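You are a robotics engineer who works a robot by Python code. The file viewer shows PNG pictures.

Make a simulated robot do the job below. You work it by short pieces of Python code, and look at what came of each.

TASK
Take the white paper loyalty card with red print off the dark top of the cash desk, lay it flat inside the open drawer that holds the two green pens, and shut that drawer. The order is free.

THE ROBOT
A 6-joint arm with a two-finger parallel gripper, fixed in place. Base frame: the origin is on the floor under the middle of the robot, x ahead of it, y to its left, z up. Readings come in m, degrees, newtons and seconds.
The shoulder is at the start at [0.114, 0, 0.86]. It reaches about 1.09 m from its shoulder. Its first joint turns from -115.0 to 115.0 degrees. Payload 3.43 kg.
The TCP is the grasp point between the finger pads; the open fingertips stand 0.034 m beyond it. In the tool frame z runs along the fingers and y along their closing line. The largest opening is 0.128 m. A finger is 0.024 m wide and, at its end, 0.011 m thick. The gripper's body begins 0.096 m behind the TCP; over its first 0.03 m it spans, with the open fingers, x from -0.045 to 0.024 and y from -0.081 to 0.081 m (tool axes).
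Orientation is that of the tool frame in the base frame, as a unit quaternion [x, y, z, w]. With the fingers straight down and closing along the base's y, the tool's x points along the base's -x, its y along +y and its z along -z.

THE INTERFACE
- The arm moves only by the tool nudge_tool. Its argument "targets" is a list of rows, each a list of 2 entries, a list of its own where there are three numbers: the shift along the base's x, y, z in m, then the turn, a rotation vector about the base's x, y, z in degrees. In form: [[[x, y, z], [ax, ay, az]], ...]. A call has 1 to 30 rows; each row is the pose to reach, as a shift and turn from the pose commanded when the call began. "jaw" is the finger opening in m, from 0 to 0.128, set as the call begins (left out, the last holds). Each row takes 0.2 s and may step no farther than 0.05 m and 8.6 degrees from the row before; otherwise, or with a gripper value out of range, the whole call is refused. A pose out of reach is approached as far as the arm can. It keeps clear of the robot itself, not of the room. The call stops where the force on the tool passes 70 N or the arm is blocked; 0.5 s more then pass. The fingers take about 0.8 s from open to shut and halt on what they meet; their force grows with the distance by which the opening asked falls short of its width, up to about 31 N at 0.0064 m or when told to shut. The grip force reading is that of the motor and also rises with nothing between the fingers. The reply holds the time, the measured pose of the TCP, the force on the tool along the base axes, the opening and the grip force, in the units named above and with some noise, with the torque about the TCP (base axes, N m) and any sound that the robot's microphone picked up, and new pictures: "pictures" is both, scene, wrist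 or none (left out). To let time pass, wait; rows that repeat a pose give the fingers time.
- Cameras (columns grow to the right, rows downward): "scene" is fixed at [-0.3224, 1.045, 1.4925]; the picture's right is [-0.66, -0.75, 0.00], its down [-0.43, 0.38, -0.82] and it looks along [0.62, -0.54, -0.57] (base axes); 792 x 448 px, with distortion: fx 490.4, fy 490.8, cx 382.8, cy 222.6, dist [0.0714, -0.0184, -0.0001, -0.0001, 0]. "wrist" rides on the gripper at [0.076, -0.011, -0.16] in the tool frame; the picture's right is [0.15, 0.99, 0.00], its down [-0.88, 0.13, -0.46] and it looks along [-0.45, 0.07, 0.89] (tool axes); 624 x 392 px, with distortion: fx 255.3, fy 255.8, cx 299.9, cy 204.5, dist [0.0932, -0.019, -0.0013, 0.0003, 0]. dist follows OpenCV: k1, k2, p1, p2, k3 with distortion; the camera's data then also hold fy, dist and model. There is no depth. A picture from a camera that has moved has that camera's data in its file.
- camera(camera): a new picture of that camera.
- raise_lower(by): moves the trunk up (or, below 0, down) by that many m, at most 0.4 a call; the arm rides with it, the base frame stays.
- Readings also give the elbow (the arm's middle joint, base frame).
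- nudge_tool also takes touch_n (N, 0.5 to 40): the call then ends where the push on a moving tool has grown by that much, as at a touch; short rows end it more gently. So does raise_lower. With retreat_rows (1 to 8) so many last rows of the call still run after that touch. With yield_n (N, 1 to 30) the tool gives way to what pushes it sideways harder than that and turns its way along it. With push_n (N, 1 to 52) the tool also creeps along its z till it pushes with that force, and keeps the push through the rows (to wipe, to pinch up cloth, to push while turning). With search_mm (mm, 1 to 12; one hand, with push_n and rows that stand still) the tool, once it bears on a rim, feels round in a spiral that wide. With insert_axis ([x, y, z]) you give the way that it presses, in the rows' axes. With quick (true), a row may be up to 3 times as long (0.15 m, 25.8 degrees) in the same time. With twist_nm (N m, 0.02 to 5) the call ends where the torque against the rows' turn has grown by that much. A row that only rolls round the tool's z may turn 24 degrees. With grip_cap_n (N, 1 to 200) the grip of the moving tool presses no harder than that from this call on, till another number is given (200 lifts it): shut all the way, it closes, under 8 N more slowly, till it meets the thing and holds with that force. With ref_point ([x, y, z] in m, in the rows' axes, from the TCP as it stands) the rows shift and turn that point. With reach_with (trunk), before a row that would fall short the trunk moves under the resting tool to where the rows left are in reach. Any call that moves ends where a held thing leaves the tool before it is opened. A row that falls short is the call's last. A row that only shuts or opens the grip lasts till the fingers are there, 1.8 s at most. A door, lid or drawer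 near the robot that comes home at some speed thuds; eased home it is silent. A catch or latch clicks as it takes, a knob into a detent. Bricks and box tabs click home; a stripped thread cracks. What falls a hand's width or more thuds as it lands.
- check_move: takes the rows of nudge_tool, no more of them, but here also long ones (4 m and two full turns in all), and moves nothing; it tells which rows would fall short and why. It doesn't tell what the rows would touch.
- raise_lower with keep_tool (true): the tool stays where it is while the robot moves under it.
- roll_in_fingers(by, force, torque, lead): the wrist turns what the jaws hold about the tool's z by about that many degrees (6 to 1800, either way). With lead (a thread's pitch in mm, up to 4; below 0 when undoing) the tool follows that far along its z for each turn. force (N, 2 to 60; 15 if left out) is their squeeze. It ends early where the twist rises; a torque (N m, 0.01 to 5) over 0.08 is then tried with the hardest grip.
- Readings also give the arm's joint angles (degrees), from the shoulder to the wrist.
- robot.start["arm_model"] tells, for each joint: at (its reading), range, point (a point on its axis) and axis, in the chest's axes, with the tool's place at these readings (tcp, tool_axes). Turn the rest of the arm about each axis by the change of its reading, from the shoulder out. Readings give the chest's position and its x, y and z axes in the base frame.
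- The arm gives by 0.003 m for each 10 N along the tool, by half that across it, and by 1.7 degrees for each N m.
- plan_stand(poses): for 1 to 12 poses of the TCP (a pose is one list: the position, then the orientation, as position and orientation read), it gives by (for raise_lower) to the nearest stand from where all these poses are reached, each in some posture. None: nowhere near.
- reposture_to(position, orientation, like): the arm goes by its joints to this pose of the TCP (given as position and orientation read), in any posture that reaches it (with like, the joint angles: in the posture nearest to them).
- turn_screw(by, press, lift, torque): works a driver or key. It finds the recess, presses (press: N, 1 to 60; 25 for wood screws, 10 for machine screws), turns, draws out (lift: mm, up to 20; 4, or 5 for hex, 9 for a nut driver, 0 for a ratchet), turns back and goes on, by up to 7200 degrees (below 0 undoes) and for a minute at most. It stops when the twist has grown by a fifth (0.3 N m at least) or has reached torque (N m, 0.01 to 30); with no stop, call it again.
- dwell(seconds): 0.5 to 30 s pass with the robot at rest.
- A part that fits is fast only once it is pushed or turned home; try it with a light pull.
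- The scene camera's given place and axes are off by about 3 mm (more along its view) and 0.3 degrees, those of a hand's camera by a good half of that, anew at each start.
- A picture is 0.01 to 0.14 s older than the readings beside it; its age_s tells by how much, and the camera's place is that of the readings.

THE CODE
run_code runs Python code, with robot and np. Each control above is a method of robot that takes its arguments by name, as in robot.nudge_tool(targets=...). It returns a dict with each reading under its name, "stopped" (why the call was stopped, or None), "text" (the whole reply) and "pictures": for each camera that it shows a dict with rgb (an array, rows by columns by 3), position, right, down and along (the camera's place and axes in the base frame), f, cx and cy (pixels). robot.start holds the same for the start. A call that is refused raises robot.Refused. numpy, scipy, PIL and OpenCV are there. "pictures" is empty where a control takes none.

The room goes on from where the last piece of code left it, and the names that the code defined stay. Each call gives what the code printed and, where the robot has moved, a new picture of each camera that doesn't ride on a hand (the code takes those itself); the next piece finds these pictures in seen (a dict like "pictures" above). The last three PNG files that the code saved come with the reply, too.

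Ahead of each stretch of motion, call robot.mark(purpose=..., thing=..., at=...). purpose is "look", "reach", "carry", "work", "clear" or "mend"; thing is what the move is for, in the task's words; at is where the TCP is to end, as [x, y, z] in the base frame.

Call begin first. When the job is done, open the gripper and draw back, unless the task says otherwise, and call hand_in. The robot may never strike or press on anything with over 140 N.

Request:
begin()

```text
The code runs in /workdir/runs/start0.
t: 0.0
position: [0.3464, 0.4494, 1.0324]
orientation: [0.0, 1.0, 0.0, 0.0]
wrist_force: [0.4, -0.3, 0.0]
torque: [0.01, -0.04, -0.02]
opening: 0.128
grip_force: 0.0
joint angles: [-62.5, 5.9, 0.0, 88.3, 0.0, 85.8, 62.5]
elbow: [0.1527, 0.0749, 1.2738]
trunk travel left (down, up): [-0.375, 0.415]
chest position: [0.1143, 0.0001, 0.8599]
chest axes: [[1.0, 0.0004, 0.0], [-0.0004, 1.0, -0.0001], [0.0, 0.0001, 1.0]]
at 0 s; pictures: scene
```

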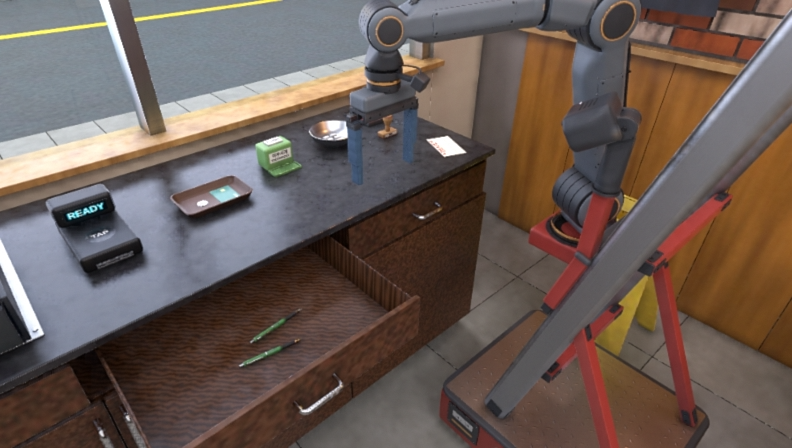

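```python
import numpy as np, cv2
from PIL import Image
s=robot.start
for k,v in s.items():
    if k!='pictures': print(k,':',v)
print(s['pictures'].keys())
for k,p in s['pictures'].items():
    print(k,{a:b for a,b in p.items() if a!='rgb'})
r=robot.camera(camera='wrist')
print(r['text'])
W0=r['pictures']['wrist']
print({a:b for a,b in W0.items() if a!='rgb'})
r=robot.camera(camera='scene'); S0=r['pictures']['scene']
def save(p,name,box=None,sc=2):
    im=Image.fromarray(p['rgb'] if isinstance(p,dict) else p)
    if box: im=im.crop(box)
    im=im.resize((int(im.width*sc),int(im.height*sc)),Image.BICUBIC); im.save(name)
save(W0,'w0.png'); save(S0,'s0.png'); save(S0,'s0c.png',(370,100,520,220),8)
```

```text
stopped : None
text : t: 0.0
position: [0.3464, 0.4494, 1.0324]
orientation: [0.0, 1.0, 0.0, 0.0]
wrist_force: [0.4, -0.3, 0.0]
torque: [0.01, -0.04, -0.02]
opening: 0.128
grip_force: 0.0
joint angles: [-62.5, 5.9, 0.0, 88.3, 0.0, 85.8, 62.5]
elbow: [0.1527, 0.0749, 1.2738]
trunk travel left (down, up): [-0.375, 0.415]
chest position: [0.1143, 0.0001, 0.8599]
chest axes: [[1.0, 0.0004, 0.0], [-0.0004, 1.0, -0.0001], [0.0, 0.0001, 1.0]]
t : 0.0
position : [0.3464, 0.4494, 1.0324]
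orientation : [0.0, 1.0, 0.0, 0.0]
wrist_force : [0.4, -0.3, 0.0]
torque : [0.01, -0.04, -0.02]
opening : 0.128
grip_force : 0.0
joint angles : [-62.5, 5.9, 0.0, 88.3, 0.0, 85.8, 62.5]
elbow : [0.1527, 0.0749, 1.2738]
trunk travel left (down, up) : [-0.375, 0.415]
chest position : [0.1143, 0.0001, 0.8599]
chest axes : [[1.0, 0.0004, 0.0], [-0.0004, 1.0, -0.0001], [0.0, 0.0001, 1.0]]
arm_model : {'at': [-62.5, 5.92, 0.0, 88.3, 0.0, 85.77, 62.48], 'range': [[-112.0, 112.0], [-18.0, 155.0], [0.0, 0.0], [2.0, 147.0], [-164.0, 164.0], [-115.0, 115.0], [-172.0, 172.0]], 'point': [[0.0, -0.0001, -0.0999], [0.0, -0.0001, 0.0001], [0.006, 0.0114, 0.1254], [0.0388, 0.0745, 0.4136], [0.1021, 0.1961, 0.4447], [0.2336, 0.4488, 0.4236], [0.2336, 0.4488, 0.3536]], 'axis': [[0.0, 0.0001, -1.0], [-0.887, 0.4617, 0.0], [0.0, 0.0, 0.0], [-0.887, 0.4617, 0.0], [0.4604, 0.8846, -0.0736], [-0.8871, 0.4617, 0.0], [0.0001, 0.0001, -1.0]], 'slides': [False, False, False, False, False, False, False], 'tcp': [0.2336, 0.4488, 0.1726], 'tool_axes': [[-1.0, -0.0004, -0.0001], [-0.0004, 1.0, 0.0001], [0.0001, 0.0001, -1.0]]}
dict_keys(['scene', 'wrist'])
scene {'position': array([-0.3224,  1.045 ,  1.4925]), 'right': array([-0.6625, -0.7491,  0.    ]), 'down': array([-0.4275,  0.3781, -0.8212]), 'along': array([ 0.6151, -0.544 , -0.5707]), 'f': 490.4, 'cx': 382.8, 'cy': 222.6, 'fy': 490.8, 'dist': array([ 0.0714, -0.0184, -0.0001, -0.0001,  0.    ]), 'model': 'radial', 'age_s': 0.128}
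wrist {'position': array([0.2703, 0.4393, 1.1916]), 'right': array([-1.475e-01,  9.891e-01,  1.000e-04]), 'down': array([0.8802, 0.1311, 0.4561]), 'along': array([ 0.4511,  0.0674, -0.8899]), 'f': 255.3, 'cx': 299.9, 'cy': 204.5, 'fy': 255.8, 'dist': array([ 0.0932, -0.019 , -0.0013,  0.0003,  0.    ]), 'model': 'radial', 'age_s': 0.108}
taken
{'position': array([0.2703, 0.4393, 1.1916]), 'right': array([-1.475e-01,  9.891e-01,  1.000e-04]), 'down': array([0.8802, 0.1311, 0.4561]), 'along': array([ 0.4511,  0.0674, -0.8899]), 'f': 255.3, 'cx': 299.9, 'cy': 204.5, 'fy': 255.8, 'dist': array([ 0.0932, -0.019 , -0.0013,  0.0003,  0.    ]), 'model': 'radial', 'age_s': 0.108}
at 0 s; pictures: w0.png, s0.png, s0c.png
```

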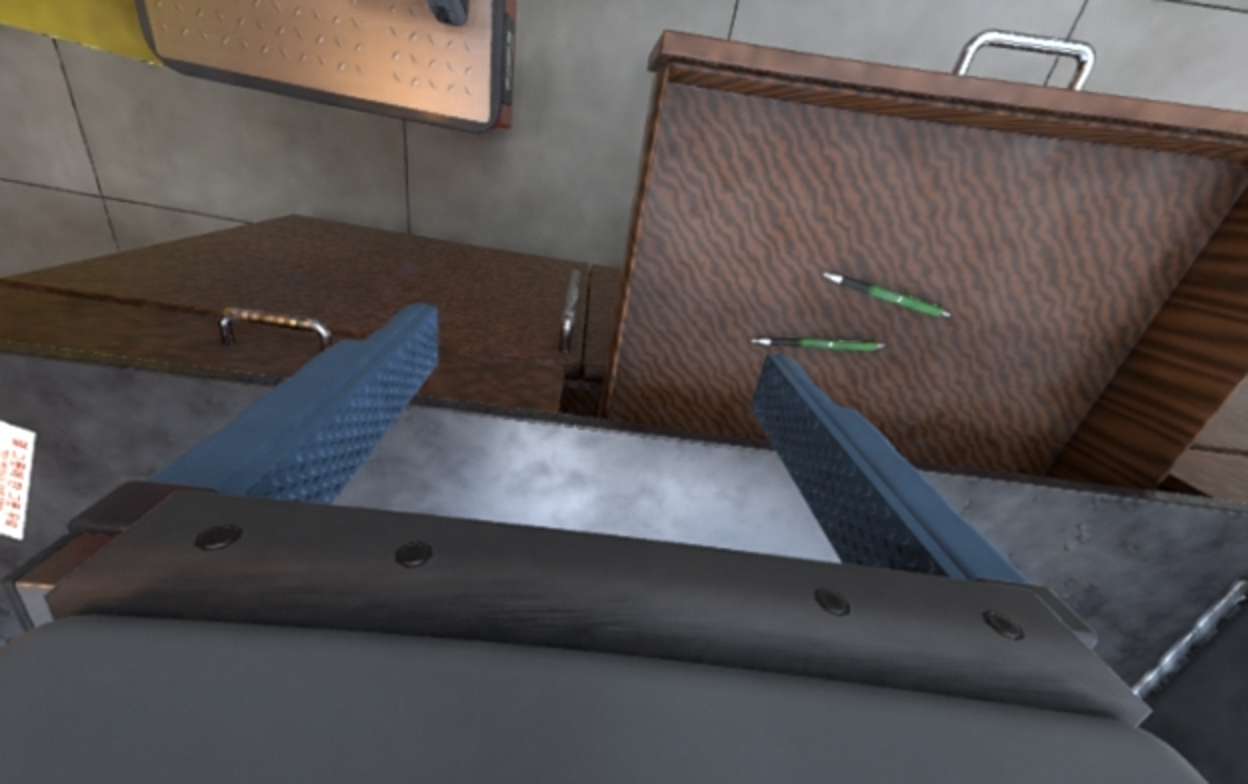

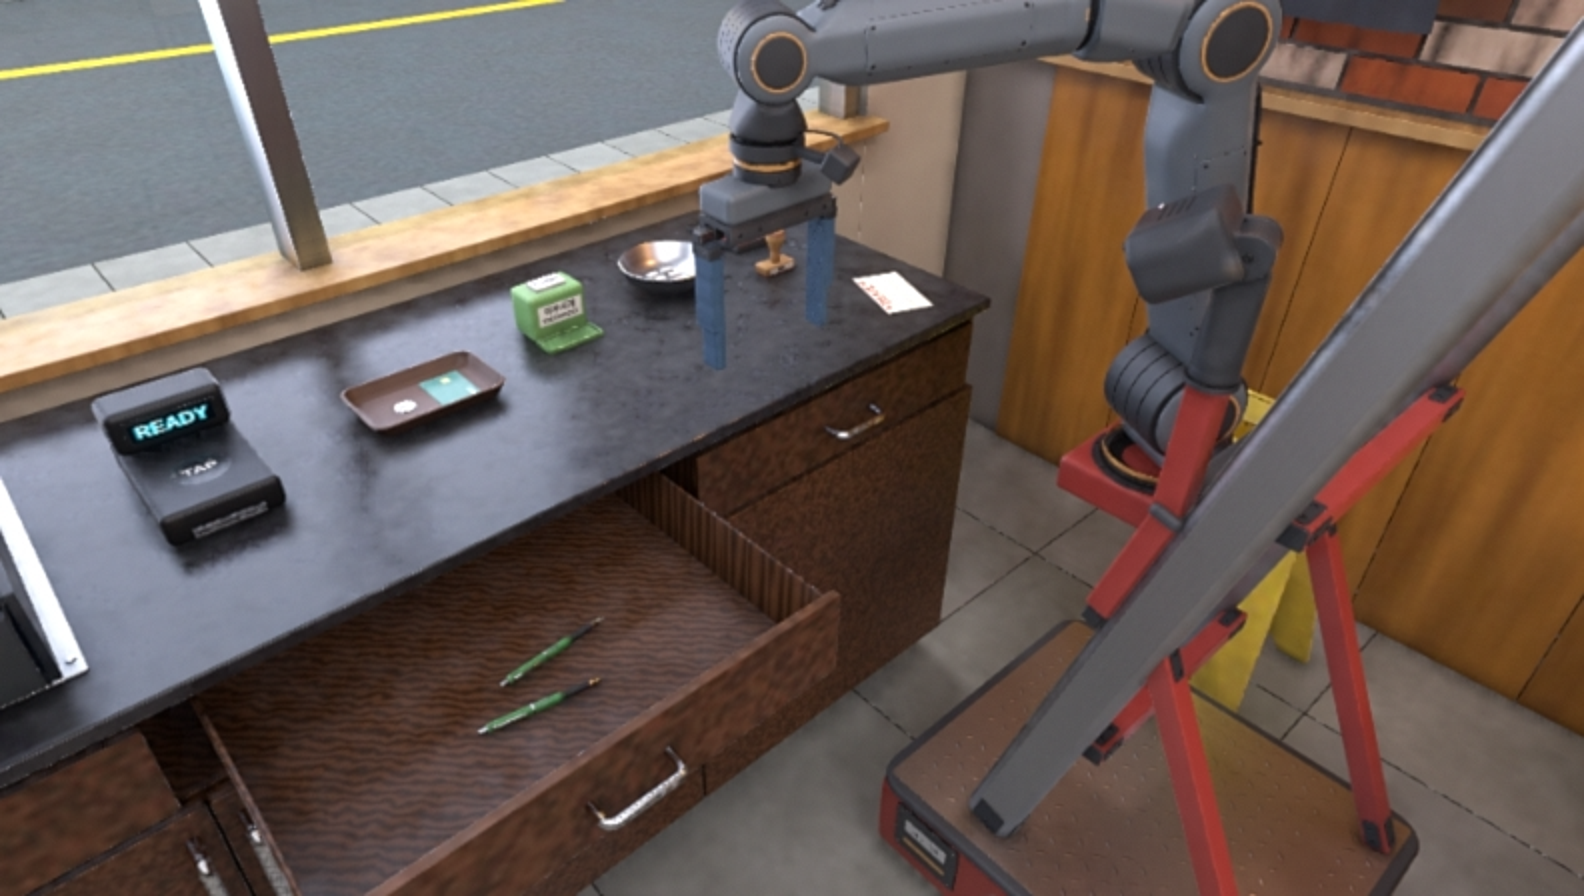

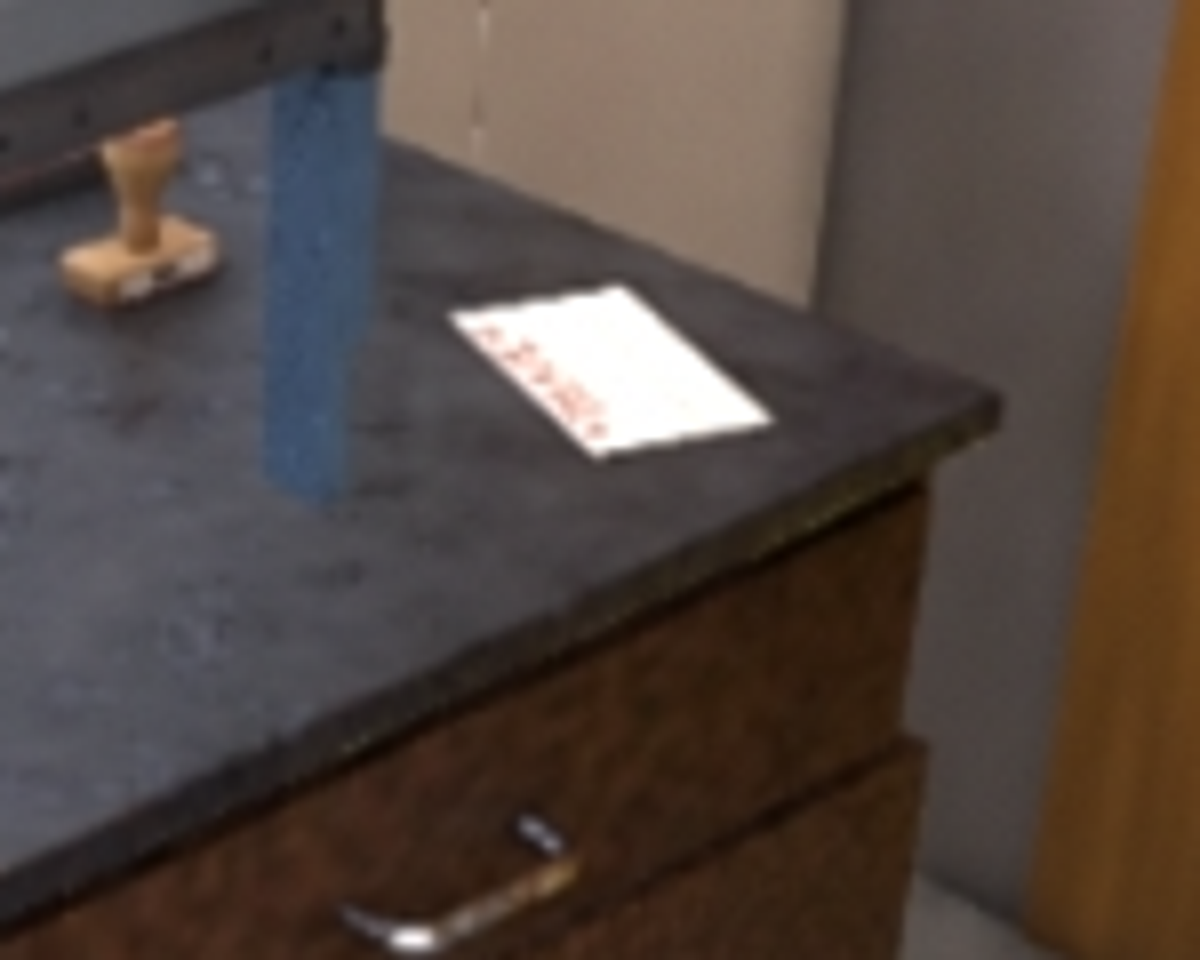

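```python
def stack(cam,n=6):
    ps=[robot.camera(camera=cam)['pictures'][cam] for i in range(n)]
    p=dict(ps[-1]); p['rgb']=np.mean([q['rgb'].astype(float) for q in ps],0).round().astype(np.uint8); return p
W0=stack('wrist'); S0=stack('scene')
def KD(p): return np.array([[p['f'],0,p['cx']],[0,p['fy'],p['cy']],[0,0,1.]]),np.array(p['dist'],float)
def Rc(p): return np.array([p['right'],p['down'],p['along']],float).T
def ray(p,uv):
    K,D=KD(p); n=cv2.undistortPointsIter(np.array(uv,float).reshape(1,1,2),K,D,None,None,(3,100,1e-10)).ravel()
    d=Rc(p)@np.array([n[0],n[1],1]); return np.array(p['position'],float),d/np.linalg.norm(d)
def onz(p,uv,z):
    o,d=ray(p,uv); return o+d*(z-o[2])/d[2]
def onplane(p,uv,p0,n):
    o,d=ray(p,uv); n=np.array(n,float); return o+d*((np.array(p0)-o)@n)/(d@n)
def proj(p,X):
    K,D=KD(p); Xc=(np.atleast_2d(X)-p['position'])@Rc(p)
    return cv2.projectPoints(Xc.reshape(-1,1,3),np.zeros(3),np.zeros(3),K,D)[0].reshape(-1,2)
def tri(*obs):
    A=np.zeros((3,3));b=np.zeros(3);L=[]
    for p,uv in obs:
        o,d=ray(p,uv);M=np.eye(3)-np.outer(d,d);A+=M;b+=M@o;L.append((M,o))
    X=np.linalg.solve(A,b); return X.round(4),[round(float(np.linalg.norm(M@(X-o))),4) for M,o in L]
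from PIL import ImageDraw
def zoom(p,name,box,sc,step=10,pts=None,gain=1):
    a=p['rgb']
    if gain!=1: a=(255*(a/255.)**(1/gain)).astype(np.uint8)
    im=Image.fromarray(a).crop(box); im=im.resize((im.width*sc,im.height*sc),Image.BICUBIC)
    d=ImageDraw.Draw(im)
    for u in range((box[0]//step+1)*step,box[2],step):
        x=(u-box[0]+.5)*sc; d.line([x,0,x,8],fill=(255,255,0)); d.text((x+2,8),str(u),fill=(255,255,0))
    for v in range((box[1]//step+1)*step,box[3],step):
        y=(v-box[1]+.5)*sc; d.line([0,y,8,y],fill=(255,255,0)); d.text((10,y-5),str(v),fill=(255,255,0))
    if pts is not None:
        for u,v in pts:
            x=(u-box[0]+.5)*sc;y=(v-box[1]+.5)*sc; d.ellipse([x-3,y-3,x+3,y+3],outline=(255,0,255))
    im.save(name)
zoom(W0,'a.png',(0,130,200,290),6)
zoom(W0,'b.png',(290,0,624,260),4,20)
zoom(S0,'c.png',(80,210,440,448),4,20,gain=1.4)
```

```text
at 0 s; pictures: a.png, b.png, c.png
```

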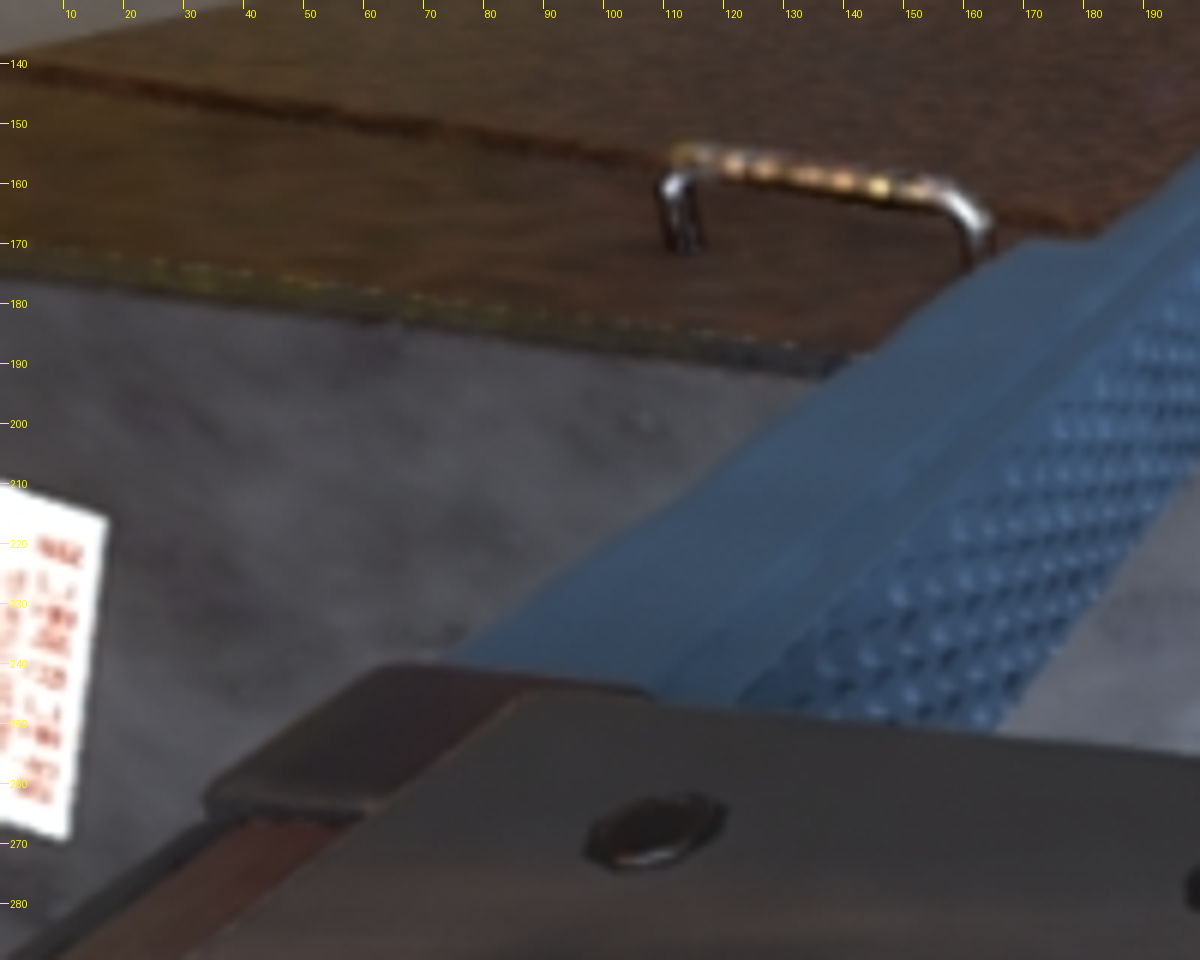

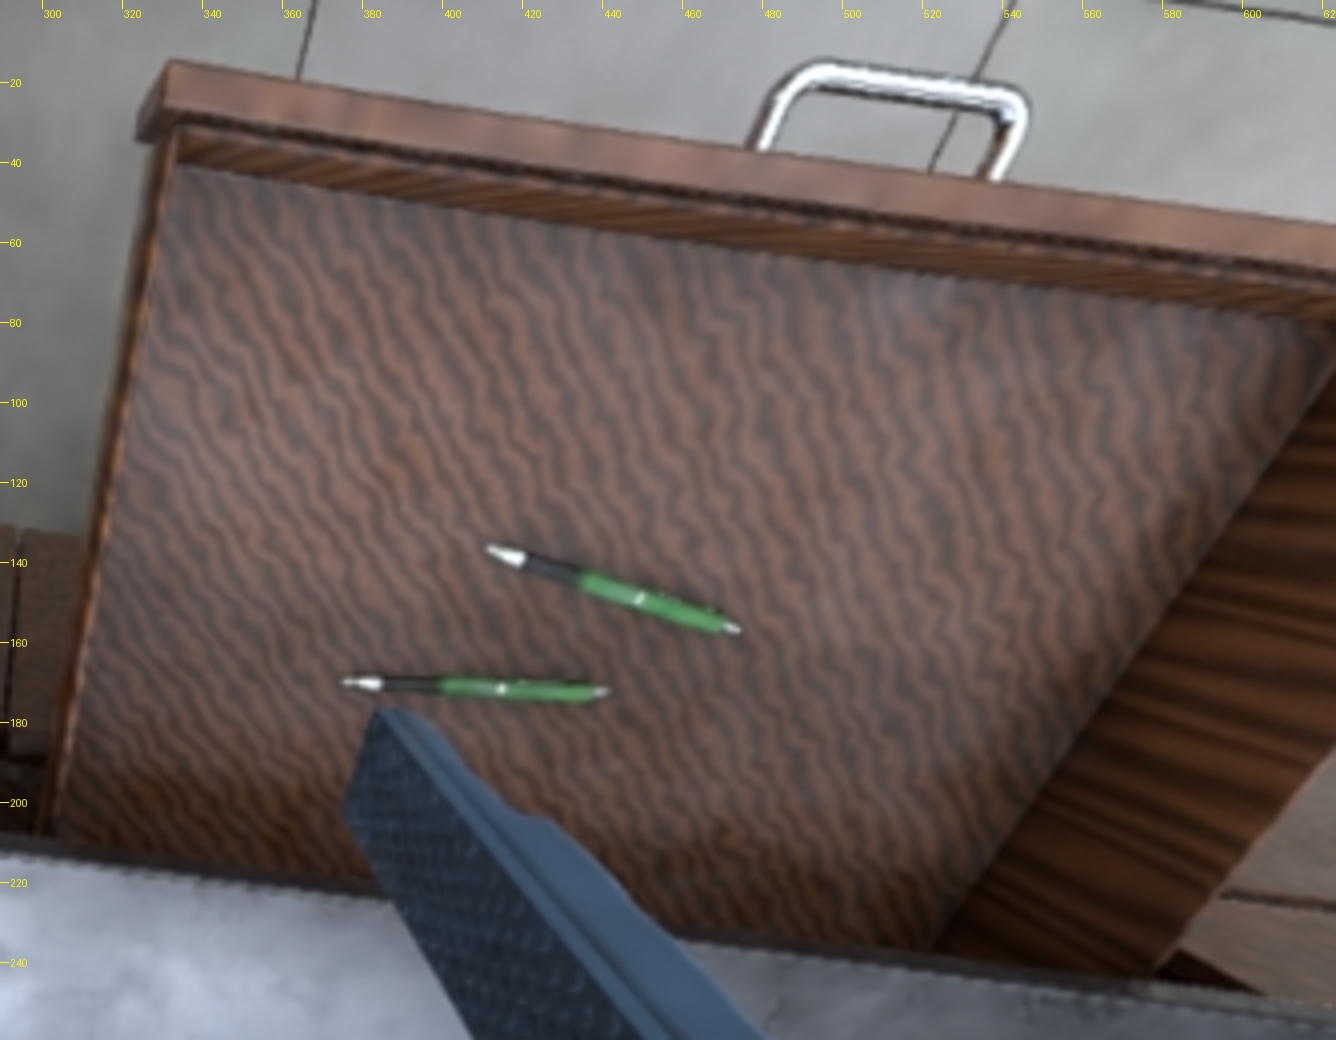

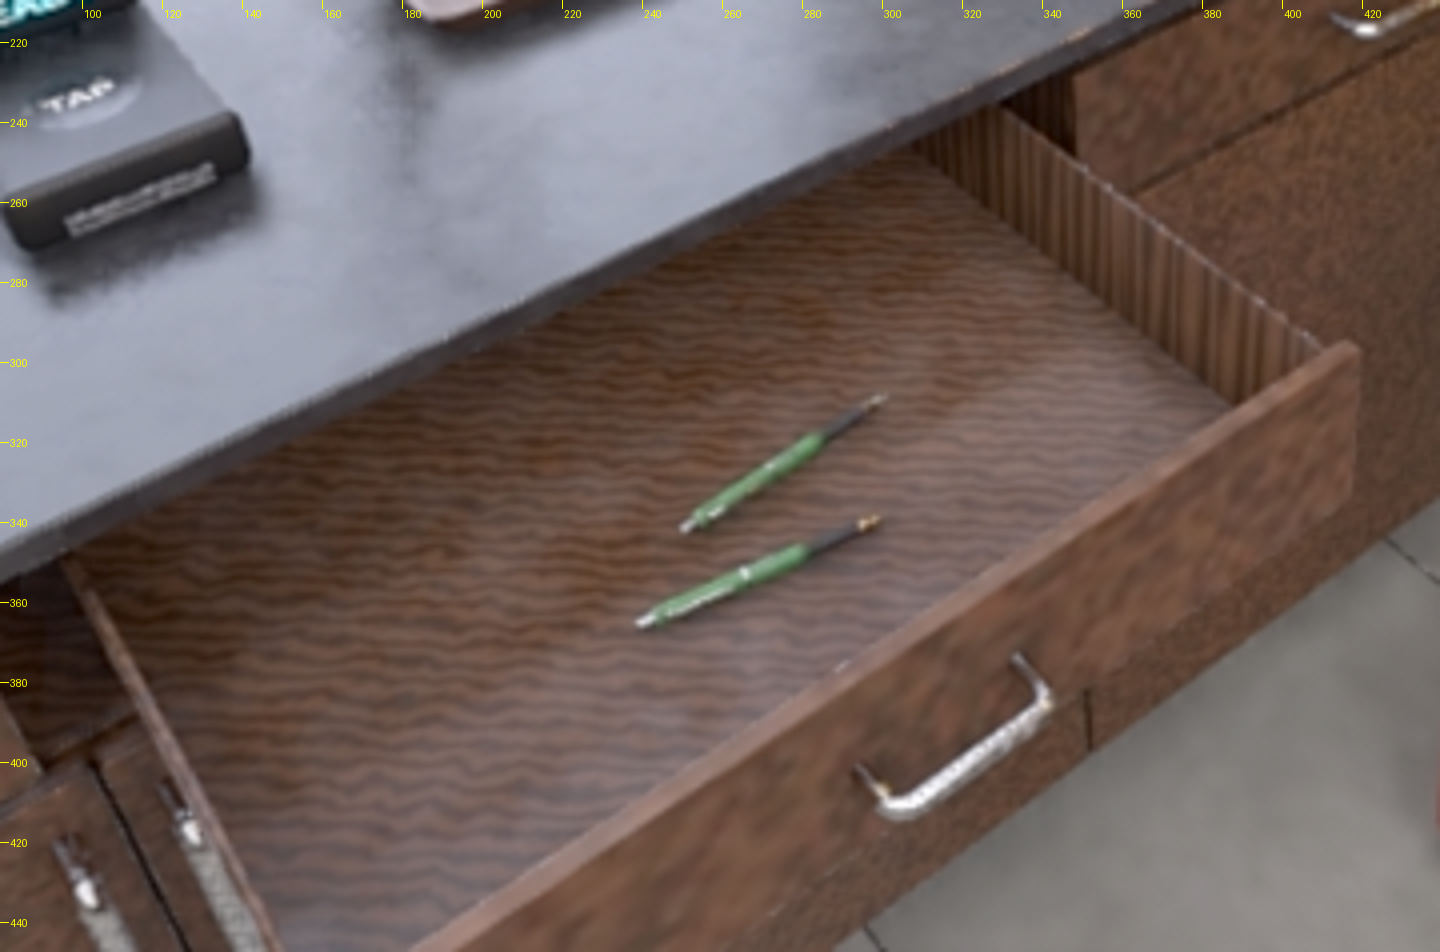

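```python
def c8(x,y): return (370+x/8-.5,100+y/8-.5)
cs=[c8(597,460),c8(447,316),c8(622,284),c8(777,422)]
print('card near',tri((S0,cs[0]),(W0,(17.5,215.8))))
print('card far',tri((S0,cs[1]),(W0,(10.8,269.6))))
print('pen1 tip',tri((S0,(301,308.5)),(W0,(375,169.8))))
print('pen1 end',tri((S0,(249.5,342)),(W0,(441.5,172.2))))
print('pen2 tip',tri((S0,(299.8,338.8)),(W0,(411,136.3))))
print('pen2 end',tri((S0,(238.3,366)),(W0,(474.5,157))))
print('front top corner outer',tri((S0,(419.5,296.7)),(W0,(332,14.3))))
print('handle -y',tri((S0,(340,386)),(W0,(491,19))))
print('handle +y',tri((S0,(303.5,411)),(W0,(543,25))))
print('handle2',tri((S0,(421,216.5)),(W0,(158,163))))
```

```text
card near (array([0.5521, 0.0241, 0.8083]), [0.0002, 0.0002])
card far (array([0.652 , 0.0021, 0.8256]), [0.0017, 0.0017])
pen1 tip (array([0.4353, 0.6307, 0.6579]), [0.0026, 0.0026])
pen1 end (array([0.4219, 0.7717, 0.6591]), [0.0037, 0.0037])
pen2 tip (array([0.3582, 0.6833, 0.6564]), [0.0042, 0.0042])
pen2 end (array([0.3802, 0.8211, 0.6603]), [0.0023, 0.0023])
front top corner outer (array([0.2034, 0.4732, 0.7626]), [0.0015, 0.0015])
handle -y (array([0.1722, 0.7125, 0.7054]), [0.0023, 0.0023])
handle +y (array([0.1723, 0.7921, 0.705 ]), [0.0044, 0.0044])
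handle2 (array([0.4674, 0.1982, 0.7127]), [0.0027, 0.0027])
at 0 s; pictures: none, as the robot has not moved
```

```python
zoom(S0,'a.png',(330,125,510,245),7,gain=1.5)
zoom(S0,'b.png',(0,230,330,448),4,20,gain=1.5)
zoom(W0,'c.png',(180,120,624,280),3,20,gain=1.4)
```

```text
at 0 s; pictures: a.png, b.png, c.png
```

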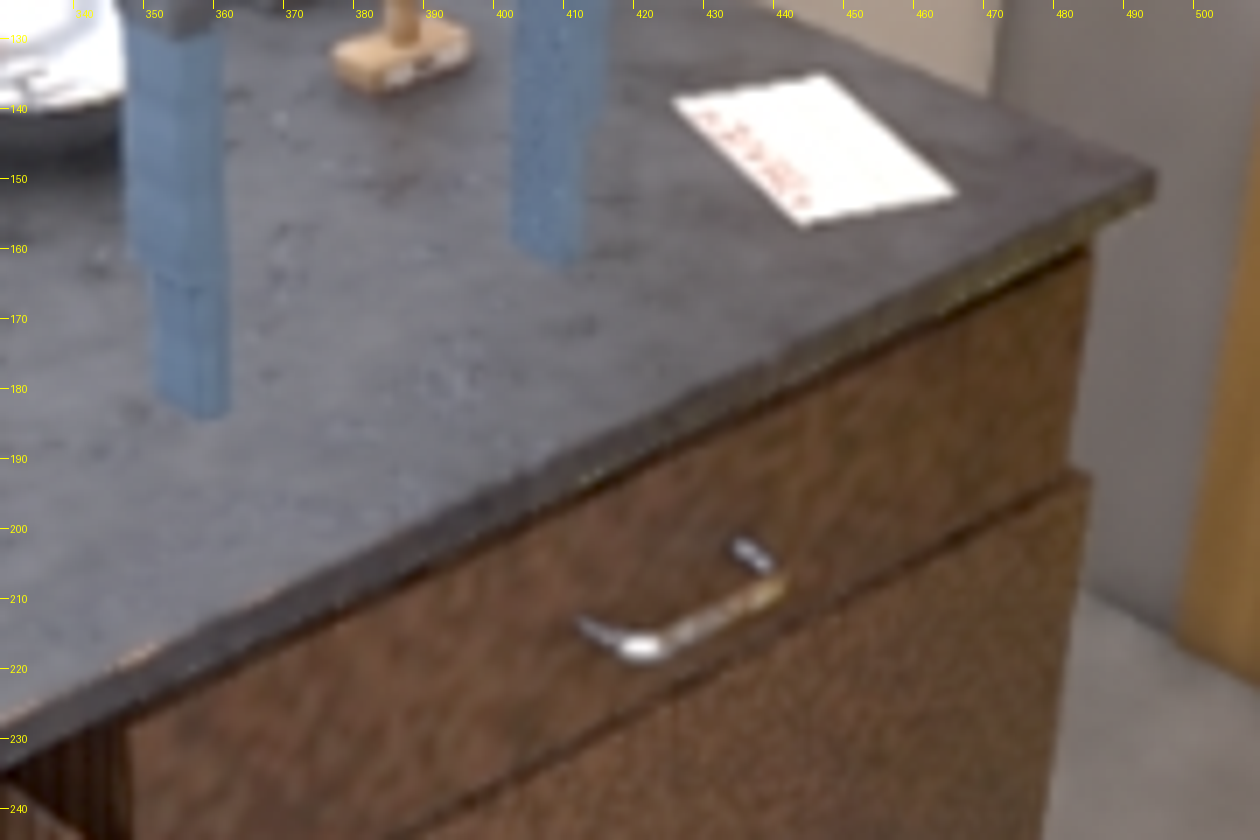

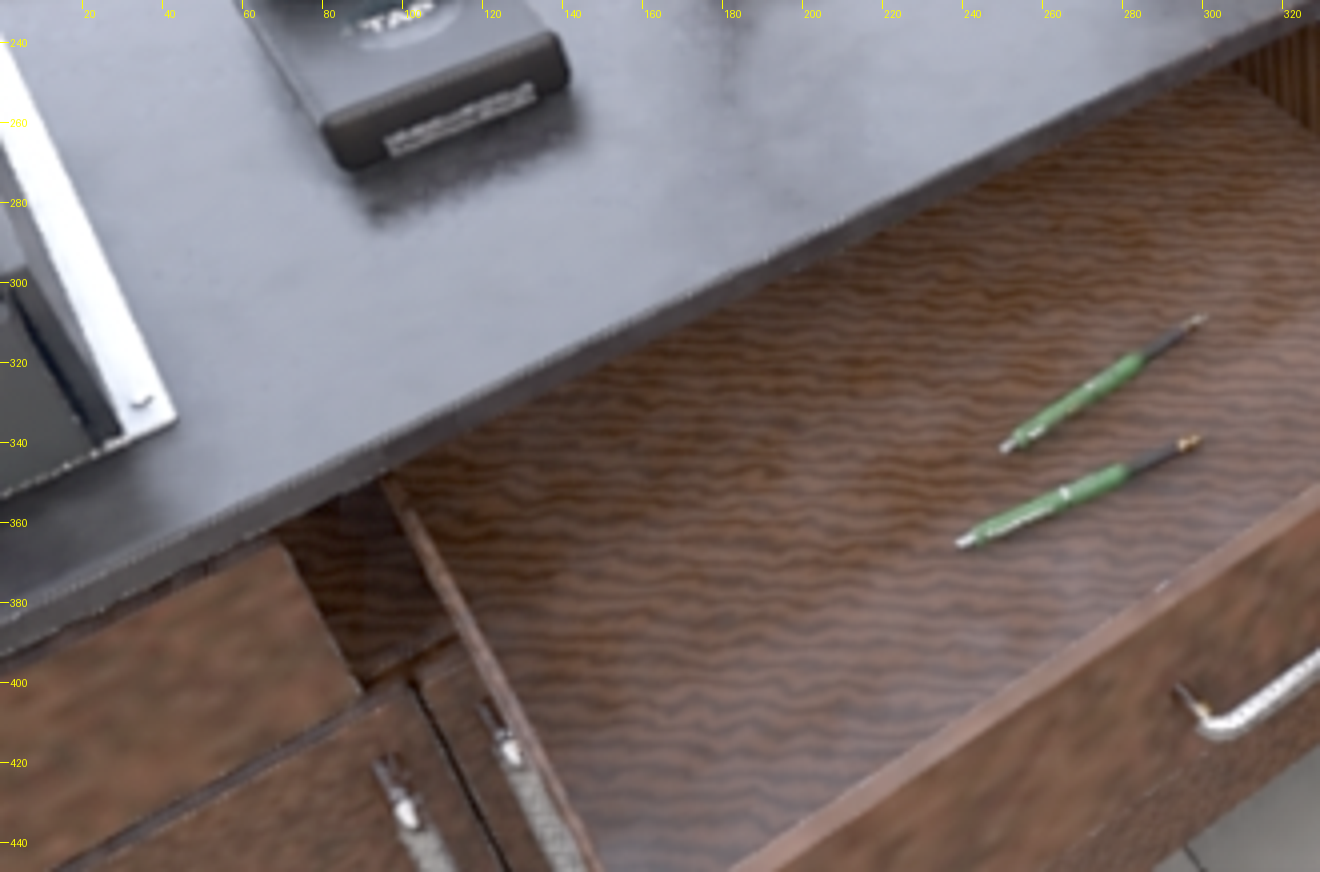

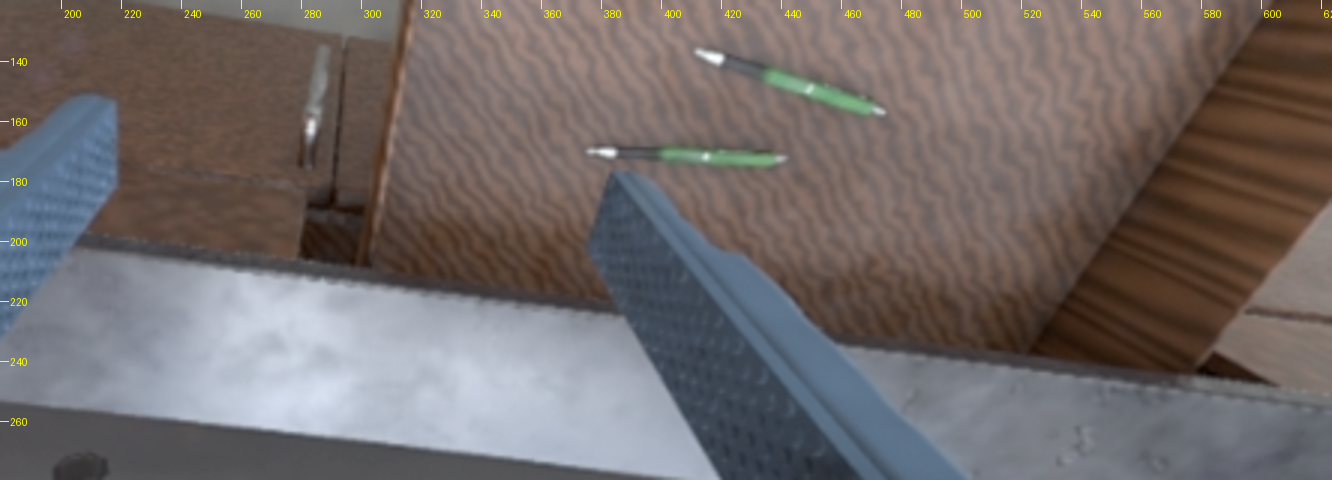

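```python
se=[(494,149),(440,175.5),(400,194),(350,218),(302,240.8),(208,284.5),(100,336.3),(20,375.5)]
we=[(10,176.5),(60,183),(130,192),(210,203),(300,214),(380,224),(480,237.5),(560,248),(620,255.5)]
for z in (0.78,0.79,0.80,0.81):
    print(z)
    print(np.array([onz(S0,u,z)[:2] for u in se]).round(4).T)
    print(np.array([onz(W0,u,z)[:2] for u in we]).round(4).T)
    C=np.array([onz(S0,u,z) for u in cs]); print(C.round(4)[:,:2].tolist(),[round(np.linalg.norm(C[i]-C[i-1]),4) for i in range(4)])
    print(onz(W0,(17.5,215.8),z),onz(W0,(10.8,269.6),z))
```

```text
0.78
[[ 0.5192  0.5159  0.5181  0.5172  0.5171  0.5195  0.5172  0.5137]
 [-0.1782  0.0784  0.2379  0.4155  0.5628  0.7991  1.0106  1.136 ]]
[[0.4983 0.4983 0.4983 0.4997 0.4984 0.4974 0.498  0.4979 0.4971]
 [0.0055 0.0753 0.1797 0.3111 0.4736 0.6244 0.8121 0.9581 1.0663]]
[[0.5882, -0.0177], [0.7192, -0.0673], [0.6917, -0.1452], [0.5628, -0.0953]] [np.float64(0.0816), np.float64(0.1401), np.float64(0.0827), np.float64(0.1382)]
[ 0.57280812 -0.0067499   0.78      ] [ 0.69879856 -0.05440519  0.78      ]
0.79
[[ 0.5074  0.5042  0.5063  0.5054  0.5053  0.5077  0.5054  0.502 ]
 [-0.161   0.092   0.2492  0.4243  0.5695  0.8026  1.0111  1.1347]]
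[[0.4927 0.4928 0.4928 0.4942 0.4928 0.4918 0.4924 0.4923 0.4916]
 [0.0161 0.0841 0.186  0.3142 0.4727 0.6199 0.803  0.9455 1.0511]]
[[0.5754, -0.0028], [0.7046, -0.0516], [0.6774, -0.1285], [0.5504, -0.0793]] [np.float64(0.0805), np.float64(0.1381), np.float64(0.0816), np.float64(0.1363)]
[0.56545856 0.00408708 0.79      ] [ 0.68838801 -0.04241041  0.79      ]
0.8
[[ 0.4956  0.4924  0.4945  0.4936  0.4935  0.4959  0.4936  0.4902]
 [-0.1438  0.1056  0.2605  0.4331  0.5763  0.806   1.0115  1.1334]]
[[0.4872 0.4873 0.4873 0.4886 0.4873 0.4863 0.4869 0.4868 0.486 ]
 [0.0266 0.093  0.1923 0.3174 0.4719 0.6154 0.794  0.9329 1.0358]]
[[0.5627, 0.0121], [0.69, -0.036], [0.6632, -0.1118], [0.538, -0.0633]] [np.float64(0.0793), np.float64(0.1361), np.float64(0.0804), np.float64(0.1343)]
[0.55810899 0.01492405 0.8       ] [ 0.67797745 -0.03041563  0.8       ]
0.81
[[ 0.4838  0.4806  0.4827  0.4818  0.4817  0.484   0.4818  0.4785]
 [-0.1267  0.1191  0.2719  0.442   0.5831  0.8095  1.012   1.1322]]
[[0.4817 0.4817 0.4817 0.483  0.4818 0.4808 0.4814 0.4813 0.4805]
 [0.0372 0.1018 0.1986 0.3205 0.4711 0.6109 0.7849 0.9202 1.0206]]
[[0.5499, 0.0271], [0.6754, -0.0204], [0.649, -0.0951], [0.5255, -0.0472]] [np.float64(0.0782), np.float64(0.1342), np.float64(0.0792), np.float64(0.1324)]
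[0.55075943 0.02576103 0.81      ] [ 0.66756689 -0.01842085  0.81      ]
at 0 s; pictures: none, as the robot has not moved
```

```python
from scipy.spatial.transform import Rotation as Rot, Slerp
from scipy.optimize import least_squares
np.set_printoptions(precision=4,suppress=True,linewidth=150)
M=robot.start['arm_model']; at=np.array(M['at']); PT=np.array(M['point']); AX=np.array(M['axis']); RG=np.array(M['range'])
chest=np.array(robot.start['chest position']); act=[0,1,3,4,5,6]
def fk(q,full=False,dz=0):
    R=np.eye(3); t=np.zeros(3); pts=[]
    for i in range(7):
        pts.append(R@PT[i]+t)
        if i==2: continue
        Ri=Rot.from_rotvec(AX[i]/np.linalg.norm(AX[i])*np.radians(q[i]-at[i])).as_matrix()
        t=t+R@(PT[i]-Ri@PT[i]); R=R@Ri
    c=chest+[0,0,dz]
    p=R@np.array(M['tcp'])+t+c; Rt=R@np.array(M['tool_axes']).T
    return (p,Rt,np.array(pts)+c) if full else (p,Rt)
def ik(p,R,q0,dz=0):
    def f(x):
        q=np.zeros(7);q[act]=x;pp,RR=fk(q,dz=dz)
        return np.r_[(pp-p)*100,Rot.from_matrix(RR@R.T).as_rotvec()*30]
    s=least_squares(f,np.array(q0)[act]); q=np.zeros(7); q[act]=s.x; return q,s.cost
R0=Rot.from_quat([0,1,0,0]).as_matrix()
def Rz(a): return Rot.from_euler('z',a,degrees=True).as_matrix()
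def Rx(a): return Rot.from_euler('x',a,degrees=True).as_matrix()
def Ry(a): return Rot.from_euler('y',a,degrees=True).as_matrix()
def ori(head,tilt): # fingers point toward azimuth head, tilt from straight down; tool x stays level
    return Rz(head+90)@Rx(-tilt)@R0
def show(seq,dz=0,n=4):
    q=at.copy(); p0,Ra=fk(q,dz=dz)
    for name,p,R in seq:
        p=np.array(p,float); sl=Slerp([0,1],Rot.from_matrix([Ra,R]))
        for s in np.linspace(0,1,n+1)[1:]:
            q,c=ik(p0+(p-p0)*s,sl(s).as_matrix(),q,dz)
        pts=fk(q,True,dz)[2]
        print(name,q[act].round(0),'%.2g'%c,'OUT' if ((q<RG[:,0])|(q>RG[:,1]))[act].any() else '','elbow',pts[3].round(2),'wrist',pts[5].round(2))
        p0,Ra=p,R
for hd,yy in((-45,0.16),(-50,0.14),(-55,0.14),(-45,0.22)):
    print(hd,yy)
    d=np.array([np.cos(np.radians(hd)),np.sin(np.radians(hd)),0])
    g=np.array([0.468,yy,0.811])-0.034*d
    show([('press',(0.623,-0.043,0.844),ori(-21,0)),('drag',np.array([0.468,yy,0.844])+0.07*d,ori(hd,0)),
      ('mid',g-0.03*d+[0,0,0.07],ori(hd,50)),('pre',g-0.05*d,ori(hd,90)),('grasp',g,ori(hd,90)),
      ('lift',(0.38,0.4,0.88),ori(-65,70)),('lay',(0.35,0.66,0.70),ori(-85,45)),('out',(0.25,0.72,0.85),ori(-85,20)),
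      ('push0',(0.13,0.75,0.73),Ry(-40)@R0),('push1',(0.45,0.75,0.73),Ry(-40)@R0)])
for u in [(500,222),(700,318),(790,366),(487,210)]: print(onz(S0,u,0))
```

```text
-45 0.16
press [  5.  11. 108.  -0.  61. -74.] 7e-21  elbow [ 0.24 -0.01  1.26] wrist [ 0.62 -0.04  1.09]
drag [-15.  -0. 122.  -0.  58. -30.] 1.3e-16  elbow [0.15 0.01 1.28] wrist [0.52 0.11 1.09]
mid [-63.  -1. 131. -48.  77.  42.] 5.5e-22  elbow [0.13 0.03 1.28] wrist [0.29 0.34 1.04]
pre [-74.  31. 132. -62.  98.  75.] 1.7e-28  elbow [0.18 0.24 1.2 ] wrist [0.23 0.4  0.81]
grasp [-67.  29. 135. -69.  96.  76.] 3.7e-25  elbow [0.21 0.22 1.21] wrist [0.27 0.36 0.81]
lift [-75.  35.  92. -41. 112.  56.] 2.3e-28  elbow [0.19 0.26 1.18] wrist [0.28 0.61 0.97]
lay [-75.  83.  11. -18. 126.  65.] 1.7 OUT elbow [0.22 0.41 0.87] wrist [0.33 0.82 0.88]
out [-81.  69.  11.  -5. 119.  74.] 0.019 OUT elbow [0.18 0.4  0.97] wrist [0.24 0.8  1.09]
push0 [-101.  105.  -38.  -44.  115.   82.] 1.4e-26 OUT elbow [0.04 0.39 0.72] wrist [-0.03  0.75  0.92]
push1 [-77. 104. -36. -39.  99.  66.] 1.4e-25 OUT elbow [0.2  0.39 0.72] wrist [0.29 0.75 0.92]
-50 0.14
press [  5.  11. 108.  -0.  61. -74.] 7e-21  elbow [ 0.24 -0.01  1.26] wrist [ 0.62 -0.04  1.09]
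drag [-12.  -2. 123.  -0.  58. -28.] 6.3e-17  elbow [0.14 0.01 1.28] wrist [0.51 0.09 1.09]
mid [-61.  -1. 130. -47.  78.  43.] 4e-22  elbow [0.13 0.03 1.28] wrist [0.3  0.34 1.04]
pre [-71.  31. 131. -60.  99.  75.] 6.5e-28  elbow [0.2  0.24 1.2 ] wrist [0.25 0.4  0.81]
grasp [-65.  30. 135. -66.  96.  76.] 2.5e-25  elbow [0.22 0.22 1.2 ] wrist [0.28 0.36 0.81]
lift [-75.  35.  92. -41. 112.  56.] 1.8e-28  elbow [0.19 0.26 1.18] wrist [0.28 0.61 0.97]
lay [-75.  83.  11. -18. 126.  65.] 1.7 OUT elbow [0.22 0.41 0.87] wrist [0.33 0.82 0.88]
out [-81.  69.  11.  -5. 119.  74.] 0.019 OUT elbow [0.18 0.4  0.97] wrist [0.24 0.8  1.09]
push0 [-101.   55.   61.  -40.   77.  115.] 9.2e-26  elbow [0.04 0.36 1.07] wrist [-0.03  0.75  0.92]
push1 [-77.  56.  59. -45.  63.  97.] 1.3e-27  elbow [0.2  0.36 1.06] wrist [0.29 0.75 0.92]
-55 0.14
press [  5.  11. 108.  -0.  61. -74.] 7e-21  elbow [ 0.24 -0.01  1.26] wrist [ 0.62 -0.04  1.09]
drag [-12.  -2. 124.  -0.  58. -23.] 8.3e-17  elbow [0.14 0.   1.28] wrist [0.51 0.08 1.09]
mid [-59.   2. 127. -45.  81.  45.] 3.3e-24  elbow [0.14 0.05 1.28] wrist [0.32 0.35 1.04]
pre [-69.  33. 127. -58. 101.  73.] 1.5e-28  elbow [0.21 0.24 1.19] wrist [0.28 0.41 0.81]
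grasp [-63.  31. 131. -63.  98.  74.] 2.4e-25  elbow [0.23 0.22 1.2 ] wrist [0.3  0.37 0.81]
lift [-75.  35.  92. -41. 112.  56.] 1.2e-28  elbow [0.19 0.26 1.18] wrist [0.28 0.61 0.97]
lay [-75.  83.  11. -18. 126.  65.] 1.7 OUT elbow [0.22 0.41 0.87] wrist [0.33 0.82 0.88]
out [-81.  69.  11.  -5. 119.  74.] 0.019 OUT elbow [0.18 0.4  0.97] wrist [0.24 0.8  1.09]
push0 [-101.   55.   61.  -40.   77.  115.] 6.2e-26  elbow [0.04 0.36 1.07] wrist [-0.03  0.75  0.92]
push1 [-77.  56.  59. -45.  63.  97.] 5e-27  elbow [0.2  0.36 1.06] wrist [0.29 0.75 0.92]
-45 0.22
press [  5.  11. 108.  -0.  61. -74.] 7e-21  elbow [ 0.24 -0.01  1.26] wrist [ 0.62 -0.04  1.09]
drag [-23.   2. 119.  -0.  59. -22.] 2.1e-27  elbow [0.17 0.02 1.28] wrist [0.52 0.17 1.09]
mid [-67.   6. 123. -46.  80.  43.] 2.1e-24  elbow [0.15 0.08 1.27] wrist [0.29 0.4  1.04]
pre [-76.  35. 123. -61. 101.  70.] 9e-29  elbow [0.18 0.26 1.18] wrist [0.23 0.46 0.81]
grasp [-70.  33. 127. -66.  99.  71.] 7.8e-26  elbow [0.2  0.25 1.19] wrist [0.27 0.42 0.81]
lift [-75.  35.  92. -41. 112.  56.] 1.8e-16  elbow [0.19 0.26 1.18] wrist [0.28 0.61 0.97]
lay [-75.  83.  11. -18. 126.  65.] 1.7 OUT elbow [0.22 0.41 0.87] wrist [0.33 0.82 0.88]
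out [-81.  69.  11.  -5. 119.  74.] 0.019 OUT elbow [0.18 0.4  0.97] wrist [0.24 0.8  1.09]
push0 [-101.  105.  -38.  -44.  115.   82.] 1.1e-25 OUT elbow [0.04 0.39 0.72] wrist [-0.03  0.75  0.92]
push1 [-77. 104. -36. -39.  99.  66.] 4.7e-26 OUT elbow [0.2  0.39 0.72] wrist [0.29 0.75 0.92]
[ 0.8772 -0.8485  0.    ]
[-0.0819 -0.8956  0.    ]
[-0.3841 -0.8836  0.    ]
[ 0.9964 -0.8891  0.    ]
at 0 s; pictures: none, as the robot has not moved
```

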